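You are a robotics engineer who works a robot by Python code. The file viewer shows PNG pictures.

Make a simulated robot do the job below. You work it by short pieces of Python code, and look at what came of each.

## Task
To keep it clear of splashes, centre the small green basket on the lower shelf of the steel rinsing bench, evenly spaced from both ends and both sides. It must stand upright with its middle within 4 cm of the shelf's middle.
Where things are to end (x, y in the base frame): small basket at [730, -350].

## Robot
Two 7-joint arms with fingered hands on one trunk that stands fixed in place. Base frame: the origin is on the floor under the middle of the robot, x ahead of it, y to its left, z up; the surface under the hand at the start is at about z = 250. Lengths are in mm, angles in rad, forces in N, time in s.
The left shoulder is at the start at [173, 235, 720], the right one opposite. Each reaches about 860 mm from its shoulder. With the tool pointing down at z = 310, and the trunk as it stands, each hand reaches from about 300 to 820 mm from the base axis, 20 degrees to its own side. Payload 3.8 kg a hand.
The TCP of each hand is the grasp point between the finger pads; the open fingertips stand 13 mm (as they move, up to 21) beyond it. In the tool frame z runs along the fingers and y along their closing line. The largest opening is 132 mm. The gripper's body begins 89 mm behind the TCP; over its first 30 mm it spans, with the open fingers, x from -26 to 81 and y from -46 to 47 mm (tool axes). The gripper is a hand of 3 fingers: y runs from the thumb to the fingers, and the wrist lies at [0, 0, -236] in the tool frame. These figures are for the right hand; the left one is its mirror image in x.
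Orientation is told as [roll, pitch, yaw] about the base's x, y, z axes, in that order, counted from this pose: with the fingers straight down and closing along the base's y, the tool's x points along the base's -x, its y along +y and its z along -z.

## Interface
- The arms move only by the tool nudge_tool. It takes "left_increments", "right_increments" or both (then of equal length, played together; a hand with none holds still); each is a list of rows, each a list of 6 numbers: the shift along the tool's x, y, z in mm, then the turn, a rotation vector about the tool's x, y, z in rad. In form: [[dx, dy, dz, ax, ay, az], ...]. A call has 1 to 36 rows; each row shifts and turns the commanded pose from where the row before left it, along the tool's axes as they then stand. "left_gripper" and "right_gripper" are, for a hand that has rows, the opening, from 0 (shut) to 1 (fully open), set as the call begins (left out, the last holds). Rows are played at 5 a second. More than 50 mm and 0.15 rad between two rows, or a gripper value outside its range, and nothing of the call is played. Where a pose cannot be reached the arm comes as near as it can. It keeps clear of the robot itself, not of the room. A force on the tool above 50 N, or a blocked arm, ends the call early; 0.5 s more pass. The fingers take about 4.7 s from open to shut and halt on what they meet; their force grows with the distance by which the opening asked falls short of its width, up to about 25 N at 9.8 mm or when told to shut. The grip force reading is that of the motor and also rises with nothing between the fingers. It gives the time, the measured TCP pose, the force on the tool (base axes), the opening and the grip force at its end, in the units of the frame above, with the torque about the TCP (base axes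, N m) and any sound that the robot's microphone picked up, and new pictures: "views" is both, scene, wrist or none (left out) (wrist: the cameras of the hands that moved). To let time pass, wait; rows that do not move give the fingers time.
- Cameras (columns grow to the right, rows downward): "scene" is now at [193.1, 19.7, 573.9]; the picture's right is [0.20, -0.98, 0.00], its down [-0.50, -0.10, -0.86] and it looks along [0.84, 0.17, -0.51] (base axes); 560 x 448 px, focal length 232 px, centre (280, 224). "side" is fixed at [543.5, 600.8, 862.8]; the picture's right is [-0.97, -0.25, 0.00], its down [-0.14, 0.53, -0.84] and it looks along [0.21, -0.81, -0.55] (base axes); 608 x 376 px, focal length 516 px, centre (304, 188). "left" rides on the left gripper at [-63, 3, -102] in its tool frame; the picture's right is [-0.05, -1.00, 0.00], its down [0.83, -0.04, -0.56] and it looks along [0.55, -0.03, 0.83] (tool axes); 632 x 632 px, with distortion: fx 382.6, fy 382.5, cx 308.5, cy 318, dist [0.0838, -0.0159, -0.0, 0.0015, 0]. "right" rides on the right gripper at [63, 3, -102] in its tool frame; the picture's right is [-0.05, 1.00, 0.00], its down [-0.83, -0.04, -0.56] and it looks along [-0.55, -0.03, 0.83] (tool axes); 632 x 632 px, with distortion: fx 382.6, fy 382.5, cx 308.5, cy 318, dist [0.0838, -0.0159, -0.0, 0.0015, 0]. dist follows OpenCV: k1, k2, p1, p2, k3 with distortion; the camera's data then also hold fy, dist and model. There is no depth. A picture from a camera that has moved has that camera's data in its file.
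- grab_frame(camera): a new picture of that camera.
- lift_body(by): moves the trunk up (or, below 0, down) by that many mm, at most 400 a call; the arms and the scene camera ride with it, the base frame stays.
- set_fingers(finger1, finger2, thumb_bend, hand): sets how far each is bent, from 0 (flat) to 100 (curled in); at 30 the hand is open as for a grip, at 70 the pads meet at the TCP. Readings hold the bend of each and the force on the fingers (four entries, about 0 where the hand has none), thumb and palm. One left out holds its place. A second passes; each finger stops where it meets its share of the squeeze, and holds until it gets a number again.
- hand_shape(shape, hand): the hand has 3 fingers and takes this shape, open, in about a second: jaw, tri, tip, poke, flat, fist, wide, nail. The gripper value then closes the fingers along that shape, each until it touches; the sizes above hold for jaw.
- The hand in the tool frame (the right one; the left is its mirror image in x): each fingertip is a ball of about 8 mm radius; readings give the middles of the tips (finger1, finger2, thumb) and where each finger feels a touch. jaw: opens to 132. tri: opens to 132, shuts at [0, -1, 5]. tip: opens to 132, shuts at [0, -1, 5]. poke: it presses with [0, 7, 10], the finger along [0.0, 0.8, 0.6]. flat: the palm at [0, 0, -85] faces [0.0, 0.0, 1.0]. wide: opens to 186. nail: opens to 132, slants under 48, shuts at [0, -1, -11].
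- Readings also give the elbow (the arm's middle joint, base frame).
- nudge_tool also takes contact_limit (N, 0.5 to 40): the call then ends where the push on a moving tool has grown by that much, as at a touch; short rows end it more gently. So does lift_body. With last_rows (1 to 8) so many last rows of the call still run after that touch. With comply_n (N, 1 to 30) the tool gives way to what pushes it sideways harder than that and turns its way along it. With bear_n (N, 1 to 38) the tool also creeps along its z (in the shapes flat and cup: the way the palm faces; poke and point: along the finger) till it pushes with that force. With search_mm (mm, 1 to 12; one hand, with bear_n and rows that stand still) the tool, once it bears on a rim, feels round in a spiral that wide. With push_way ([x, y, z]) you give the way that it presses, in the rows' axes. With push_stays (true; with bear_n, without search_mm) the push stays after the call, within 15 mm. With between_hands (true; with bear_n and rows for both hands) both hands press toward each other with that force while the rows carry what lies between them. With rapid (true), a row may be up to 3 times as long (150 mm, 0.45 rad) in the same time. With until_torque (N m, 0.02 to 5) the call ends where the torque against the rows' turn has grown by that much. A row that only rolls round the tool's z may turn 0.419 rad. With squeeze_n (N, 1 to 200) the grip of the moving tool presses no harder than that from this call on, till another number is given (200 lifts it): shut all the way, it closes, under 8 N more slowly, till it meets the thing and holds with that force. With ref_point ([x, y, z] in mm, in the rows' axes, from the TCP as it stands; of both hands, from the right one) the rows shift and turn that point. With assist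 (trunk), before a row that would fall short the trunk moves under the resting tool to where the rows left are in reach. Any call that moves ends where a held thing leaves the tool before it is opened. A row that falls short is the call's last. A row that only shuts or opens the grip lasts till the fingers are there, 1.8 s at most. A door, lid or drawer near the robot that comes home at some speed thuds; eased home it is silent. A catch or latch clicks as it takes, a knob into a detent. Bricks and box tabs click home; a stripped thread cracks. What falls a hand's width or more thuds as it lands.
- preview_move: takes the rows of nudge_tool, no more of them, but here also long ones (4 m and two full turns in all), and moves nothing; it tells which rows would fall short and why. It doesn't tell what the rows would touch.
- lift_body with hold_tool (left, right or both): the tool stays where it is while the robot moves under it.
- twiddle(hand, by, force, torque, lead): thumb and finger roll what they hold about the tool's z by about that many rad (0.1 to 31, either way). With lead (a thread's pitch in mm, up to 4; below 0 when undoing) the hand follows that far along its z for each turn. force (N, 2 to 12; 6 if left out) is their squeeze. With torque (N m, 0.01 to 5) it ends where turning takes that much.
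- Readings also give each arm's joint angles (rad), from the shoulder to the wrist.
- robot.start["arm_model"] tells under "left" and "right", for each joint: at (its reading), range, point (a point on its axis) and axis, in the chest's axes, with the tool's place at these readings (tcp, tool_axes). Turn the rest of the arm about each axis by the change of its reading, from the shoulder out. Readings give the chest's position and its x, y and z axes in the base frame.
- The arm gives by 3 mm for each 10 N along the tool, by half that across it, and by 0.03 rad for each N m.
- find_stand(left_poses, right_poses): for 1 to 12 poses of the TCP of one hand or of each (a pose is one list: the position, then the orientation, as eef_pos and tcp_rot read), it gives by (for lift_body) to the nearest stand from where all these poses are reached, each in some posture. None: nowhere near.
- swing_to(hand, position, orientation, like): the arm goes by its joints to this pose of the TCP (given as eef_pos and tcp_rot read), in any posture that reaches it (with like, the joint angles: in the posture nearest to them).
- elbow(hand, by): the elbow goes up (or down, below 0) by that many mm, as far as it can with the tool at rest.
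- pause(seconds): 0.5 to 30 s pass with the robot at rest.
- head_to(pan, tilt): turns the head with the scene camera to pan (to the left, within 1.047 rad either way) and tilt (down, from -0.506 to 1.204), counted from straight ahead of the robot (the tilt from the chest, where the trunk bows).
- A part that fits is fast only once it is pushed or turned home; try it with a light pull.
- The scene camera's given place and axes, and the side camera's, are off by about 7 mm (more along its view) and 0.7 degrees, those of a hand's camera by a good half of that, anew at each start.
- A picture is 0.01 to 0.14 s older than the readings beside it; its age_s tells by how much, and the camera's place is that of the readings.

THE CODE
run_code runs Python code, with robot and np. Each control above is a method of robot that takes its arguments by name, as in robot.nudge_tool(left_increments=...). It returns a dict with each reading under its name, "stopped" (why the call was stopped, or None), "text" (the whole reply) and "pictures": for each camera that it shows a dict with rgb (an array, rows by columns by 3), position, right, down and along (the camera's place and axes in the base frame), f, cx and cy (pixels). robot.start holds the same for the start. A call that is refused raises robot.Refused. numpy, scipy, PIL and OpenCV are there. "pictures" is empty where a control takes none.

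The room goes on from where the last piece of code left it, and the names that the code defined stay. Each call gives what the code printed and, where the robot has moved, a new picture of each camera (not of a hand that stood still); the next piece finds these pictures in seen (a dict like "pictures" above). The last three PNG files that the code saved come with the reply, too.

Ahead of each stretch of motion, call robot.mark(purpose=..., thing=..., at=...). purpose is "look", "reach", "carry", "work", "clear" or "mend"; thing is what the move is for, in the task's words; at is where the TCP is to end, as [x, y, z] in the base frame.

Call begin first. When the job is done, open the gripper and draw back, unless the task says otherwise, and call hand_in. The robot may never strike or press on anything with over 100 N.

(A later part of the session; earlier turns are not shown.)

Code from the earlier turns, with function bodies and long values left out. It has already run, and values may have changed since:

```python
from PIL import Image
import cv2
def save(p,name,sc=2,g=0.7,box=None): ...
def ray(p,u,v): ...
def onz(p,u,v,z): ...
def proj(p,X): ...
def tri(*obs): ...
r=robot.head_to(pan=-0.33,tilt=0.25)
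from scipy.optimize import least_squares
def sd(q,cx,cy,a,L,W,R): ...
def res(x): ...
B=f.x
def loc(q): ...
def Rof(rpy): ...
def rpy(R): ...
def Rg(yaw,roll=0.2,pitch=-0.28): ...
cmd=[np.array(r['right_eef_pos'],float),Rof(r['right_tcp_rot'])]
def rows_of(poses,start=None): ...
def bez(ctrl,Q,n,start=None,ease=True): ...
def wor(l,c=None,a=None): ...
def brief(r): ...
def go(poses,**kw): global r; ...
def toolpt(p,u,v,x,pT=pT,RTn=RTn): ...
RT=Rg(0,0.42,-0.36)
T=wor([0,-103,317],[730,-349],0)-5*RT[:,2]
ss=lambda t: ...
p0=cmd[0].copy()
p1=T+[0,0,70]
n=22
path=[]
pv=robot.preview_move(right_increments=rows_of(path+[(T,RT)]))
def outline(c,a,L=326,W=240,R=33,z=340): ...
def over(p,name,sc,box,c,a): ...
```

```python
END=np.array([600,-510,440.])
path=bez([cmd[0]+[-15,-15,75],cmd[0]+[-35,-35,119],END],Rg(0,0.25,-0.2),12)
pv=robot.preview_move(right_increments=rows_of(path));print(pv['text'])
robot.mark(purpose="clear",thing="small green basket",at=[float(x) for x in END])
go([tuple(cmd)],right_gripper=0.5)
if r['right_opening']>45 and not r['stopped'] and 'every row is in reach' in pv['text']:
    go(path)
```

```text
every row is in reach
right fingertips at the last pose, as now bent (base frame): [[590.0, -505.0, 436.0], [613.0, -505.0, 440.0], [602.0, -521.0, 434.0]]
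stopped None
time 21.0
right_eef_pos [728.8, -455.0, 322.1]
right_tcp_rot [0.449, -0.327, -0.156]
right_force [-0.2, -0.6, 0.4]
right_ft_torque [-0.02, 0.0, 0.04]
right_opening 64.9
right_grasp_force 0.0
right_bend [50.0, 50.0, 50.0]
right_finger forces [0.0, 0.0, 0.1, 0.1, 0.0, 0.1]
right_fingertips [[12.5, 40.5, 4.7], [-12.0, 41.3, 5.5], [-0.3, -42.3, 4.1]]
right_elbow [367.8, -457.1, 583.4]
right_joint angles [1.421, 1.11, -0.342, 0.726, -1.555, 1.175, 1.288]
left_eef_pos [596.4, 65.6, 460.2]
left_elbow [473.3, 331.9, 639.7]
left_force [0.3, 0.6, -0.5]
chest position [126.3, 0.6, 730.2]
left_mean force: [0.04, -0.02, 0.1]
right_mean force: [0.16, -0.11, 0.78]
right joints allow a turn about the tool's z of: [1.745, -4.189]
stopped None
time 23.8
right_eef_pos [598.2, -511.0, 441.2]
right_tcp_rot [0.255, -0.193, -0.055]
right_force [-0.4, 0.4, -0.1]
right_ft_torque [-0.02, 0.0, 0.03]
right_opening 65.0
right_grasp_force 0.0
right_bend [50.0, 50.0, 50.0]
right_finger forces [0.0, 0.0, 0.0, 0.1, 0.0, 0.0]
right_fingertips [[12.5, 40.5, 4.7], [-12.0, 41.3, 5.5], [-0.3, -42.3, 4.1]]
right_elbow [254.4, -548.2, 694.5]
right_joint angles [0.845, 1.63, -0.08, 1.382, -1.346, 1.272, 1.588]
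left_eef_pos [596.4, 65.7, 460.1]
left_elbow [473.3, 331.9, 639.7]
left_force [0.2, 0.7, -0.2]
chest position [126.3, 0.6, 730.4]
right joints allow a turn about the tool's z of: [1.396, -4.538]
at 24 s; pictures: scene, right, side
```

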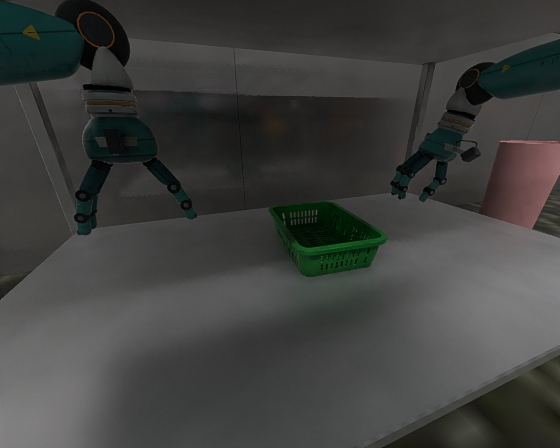

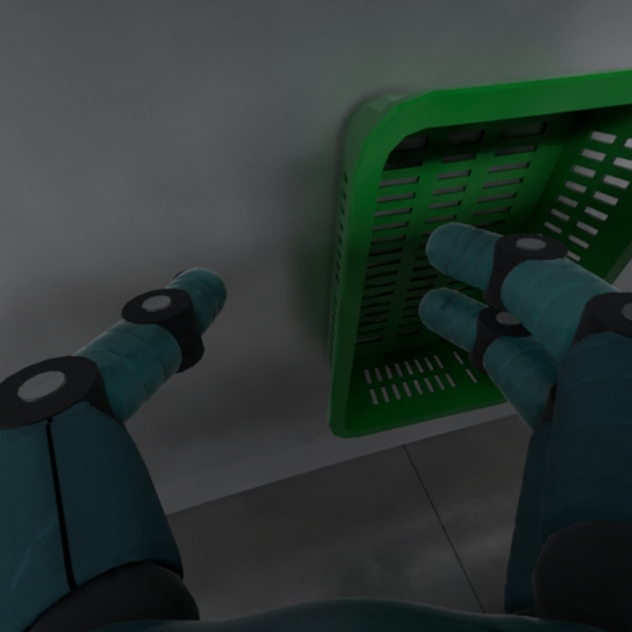

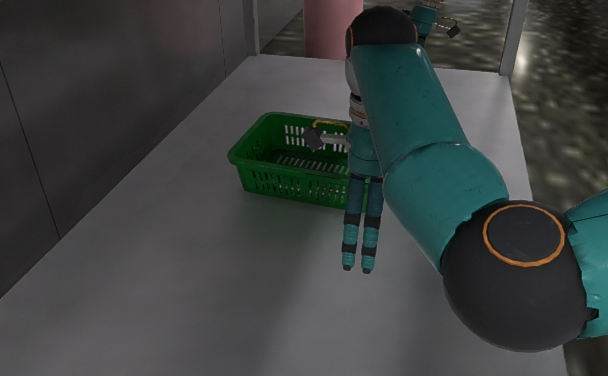

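```python
ob=[(seen['right'],[(450,90),(530,81),(620,71),(352,190),(340,300),(331,410),(400,427),(480,408),(622,275)]),
(seen['side'],[(245,133),(295,115),(300,168)]),(seen['scene'],[(345,246),(283,229),(360,220)])]
rs=lambda x:[sd(onz(p,u,v,340),x[0],x[1],x[2],326,240,33) for p,l in ob for u,v in l]
f=least_squares(rs,[740,-350,-0.05],loss='soft_l1',f_scale=2)
print(np.round(f.x,3).tolist(),np.array(rs(f.x)),'off by',np.hypot(f.x[0]-730,f.x[1]+350))
over(seen['scene'],'a.png',6,(255,165,415,290),f.x[:2],f.x[2])
```

```text
[746.349, -345.465, -0.055] [  0.5   0.3  -0.3   1.6   3.5   4.5   0.3   0.2   1.2   9.   -6.4  -8.9
   6.3   4.5 -15.6] off by 16.9662608073156
at 24 s; pictures: a.png
```

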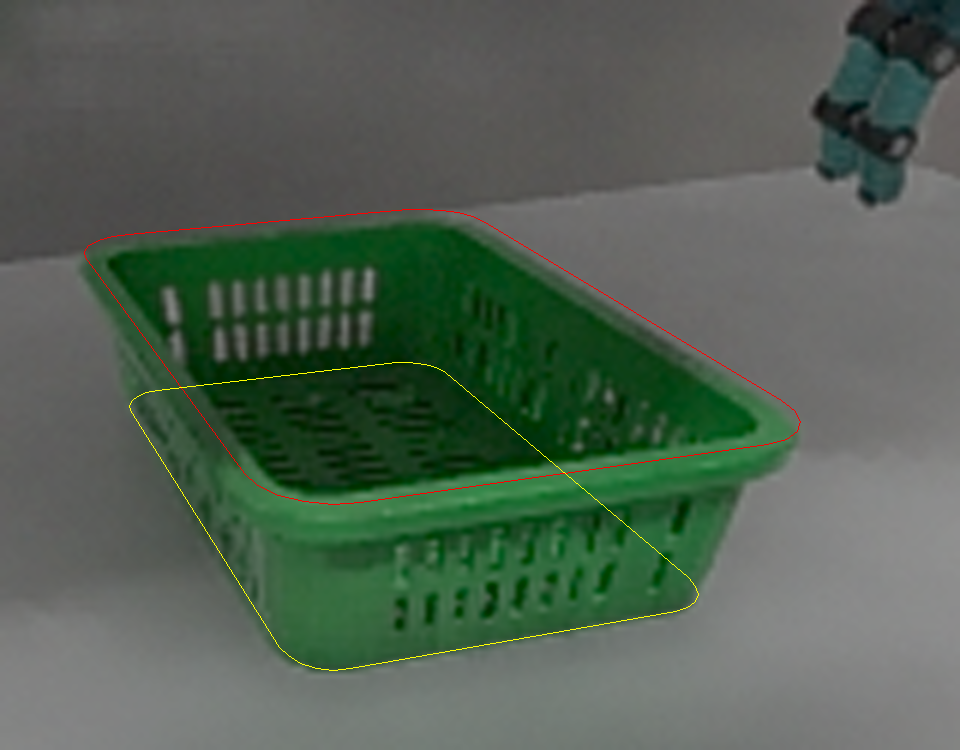

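Request:
hand_in()

```text
Handed in.
```

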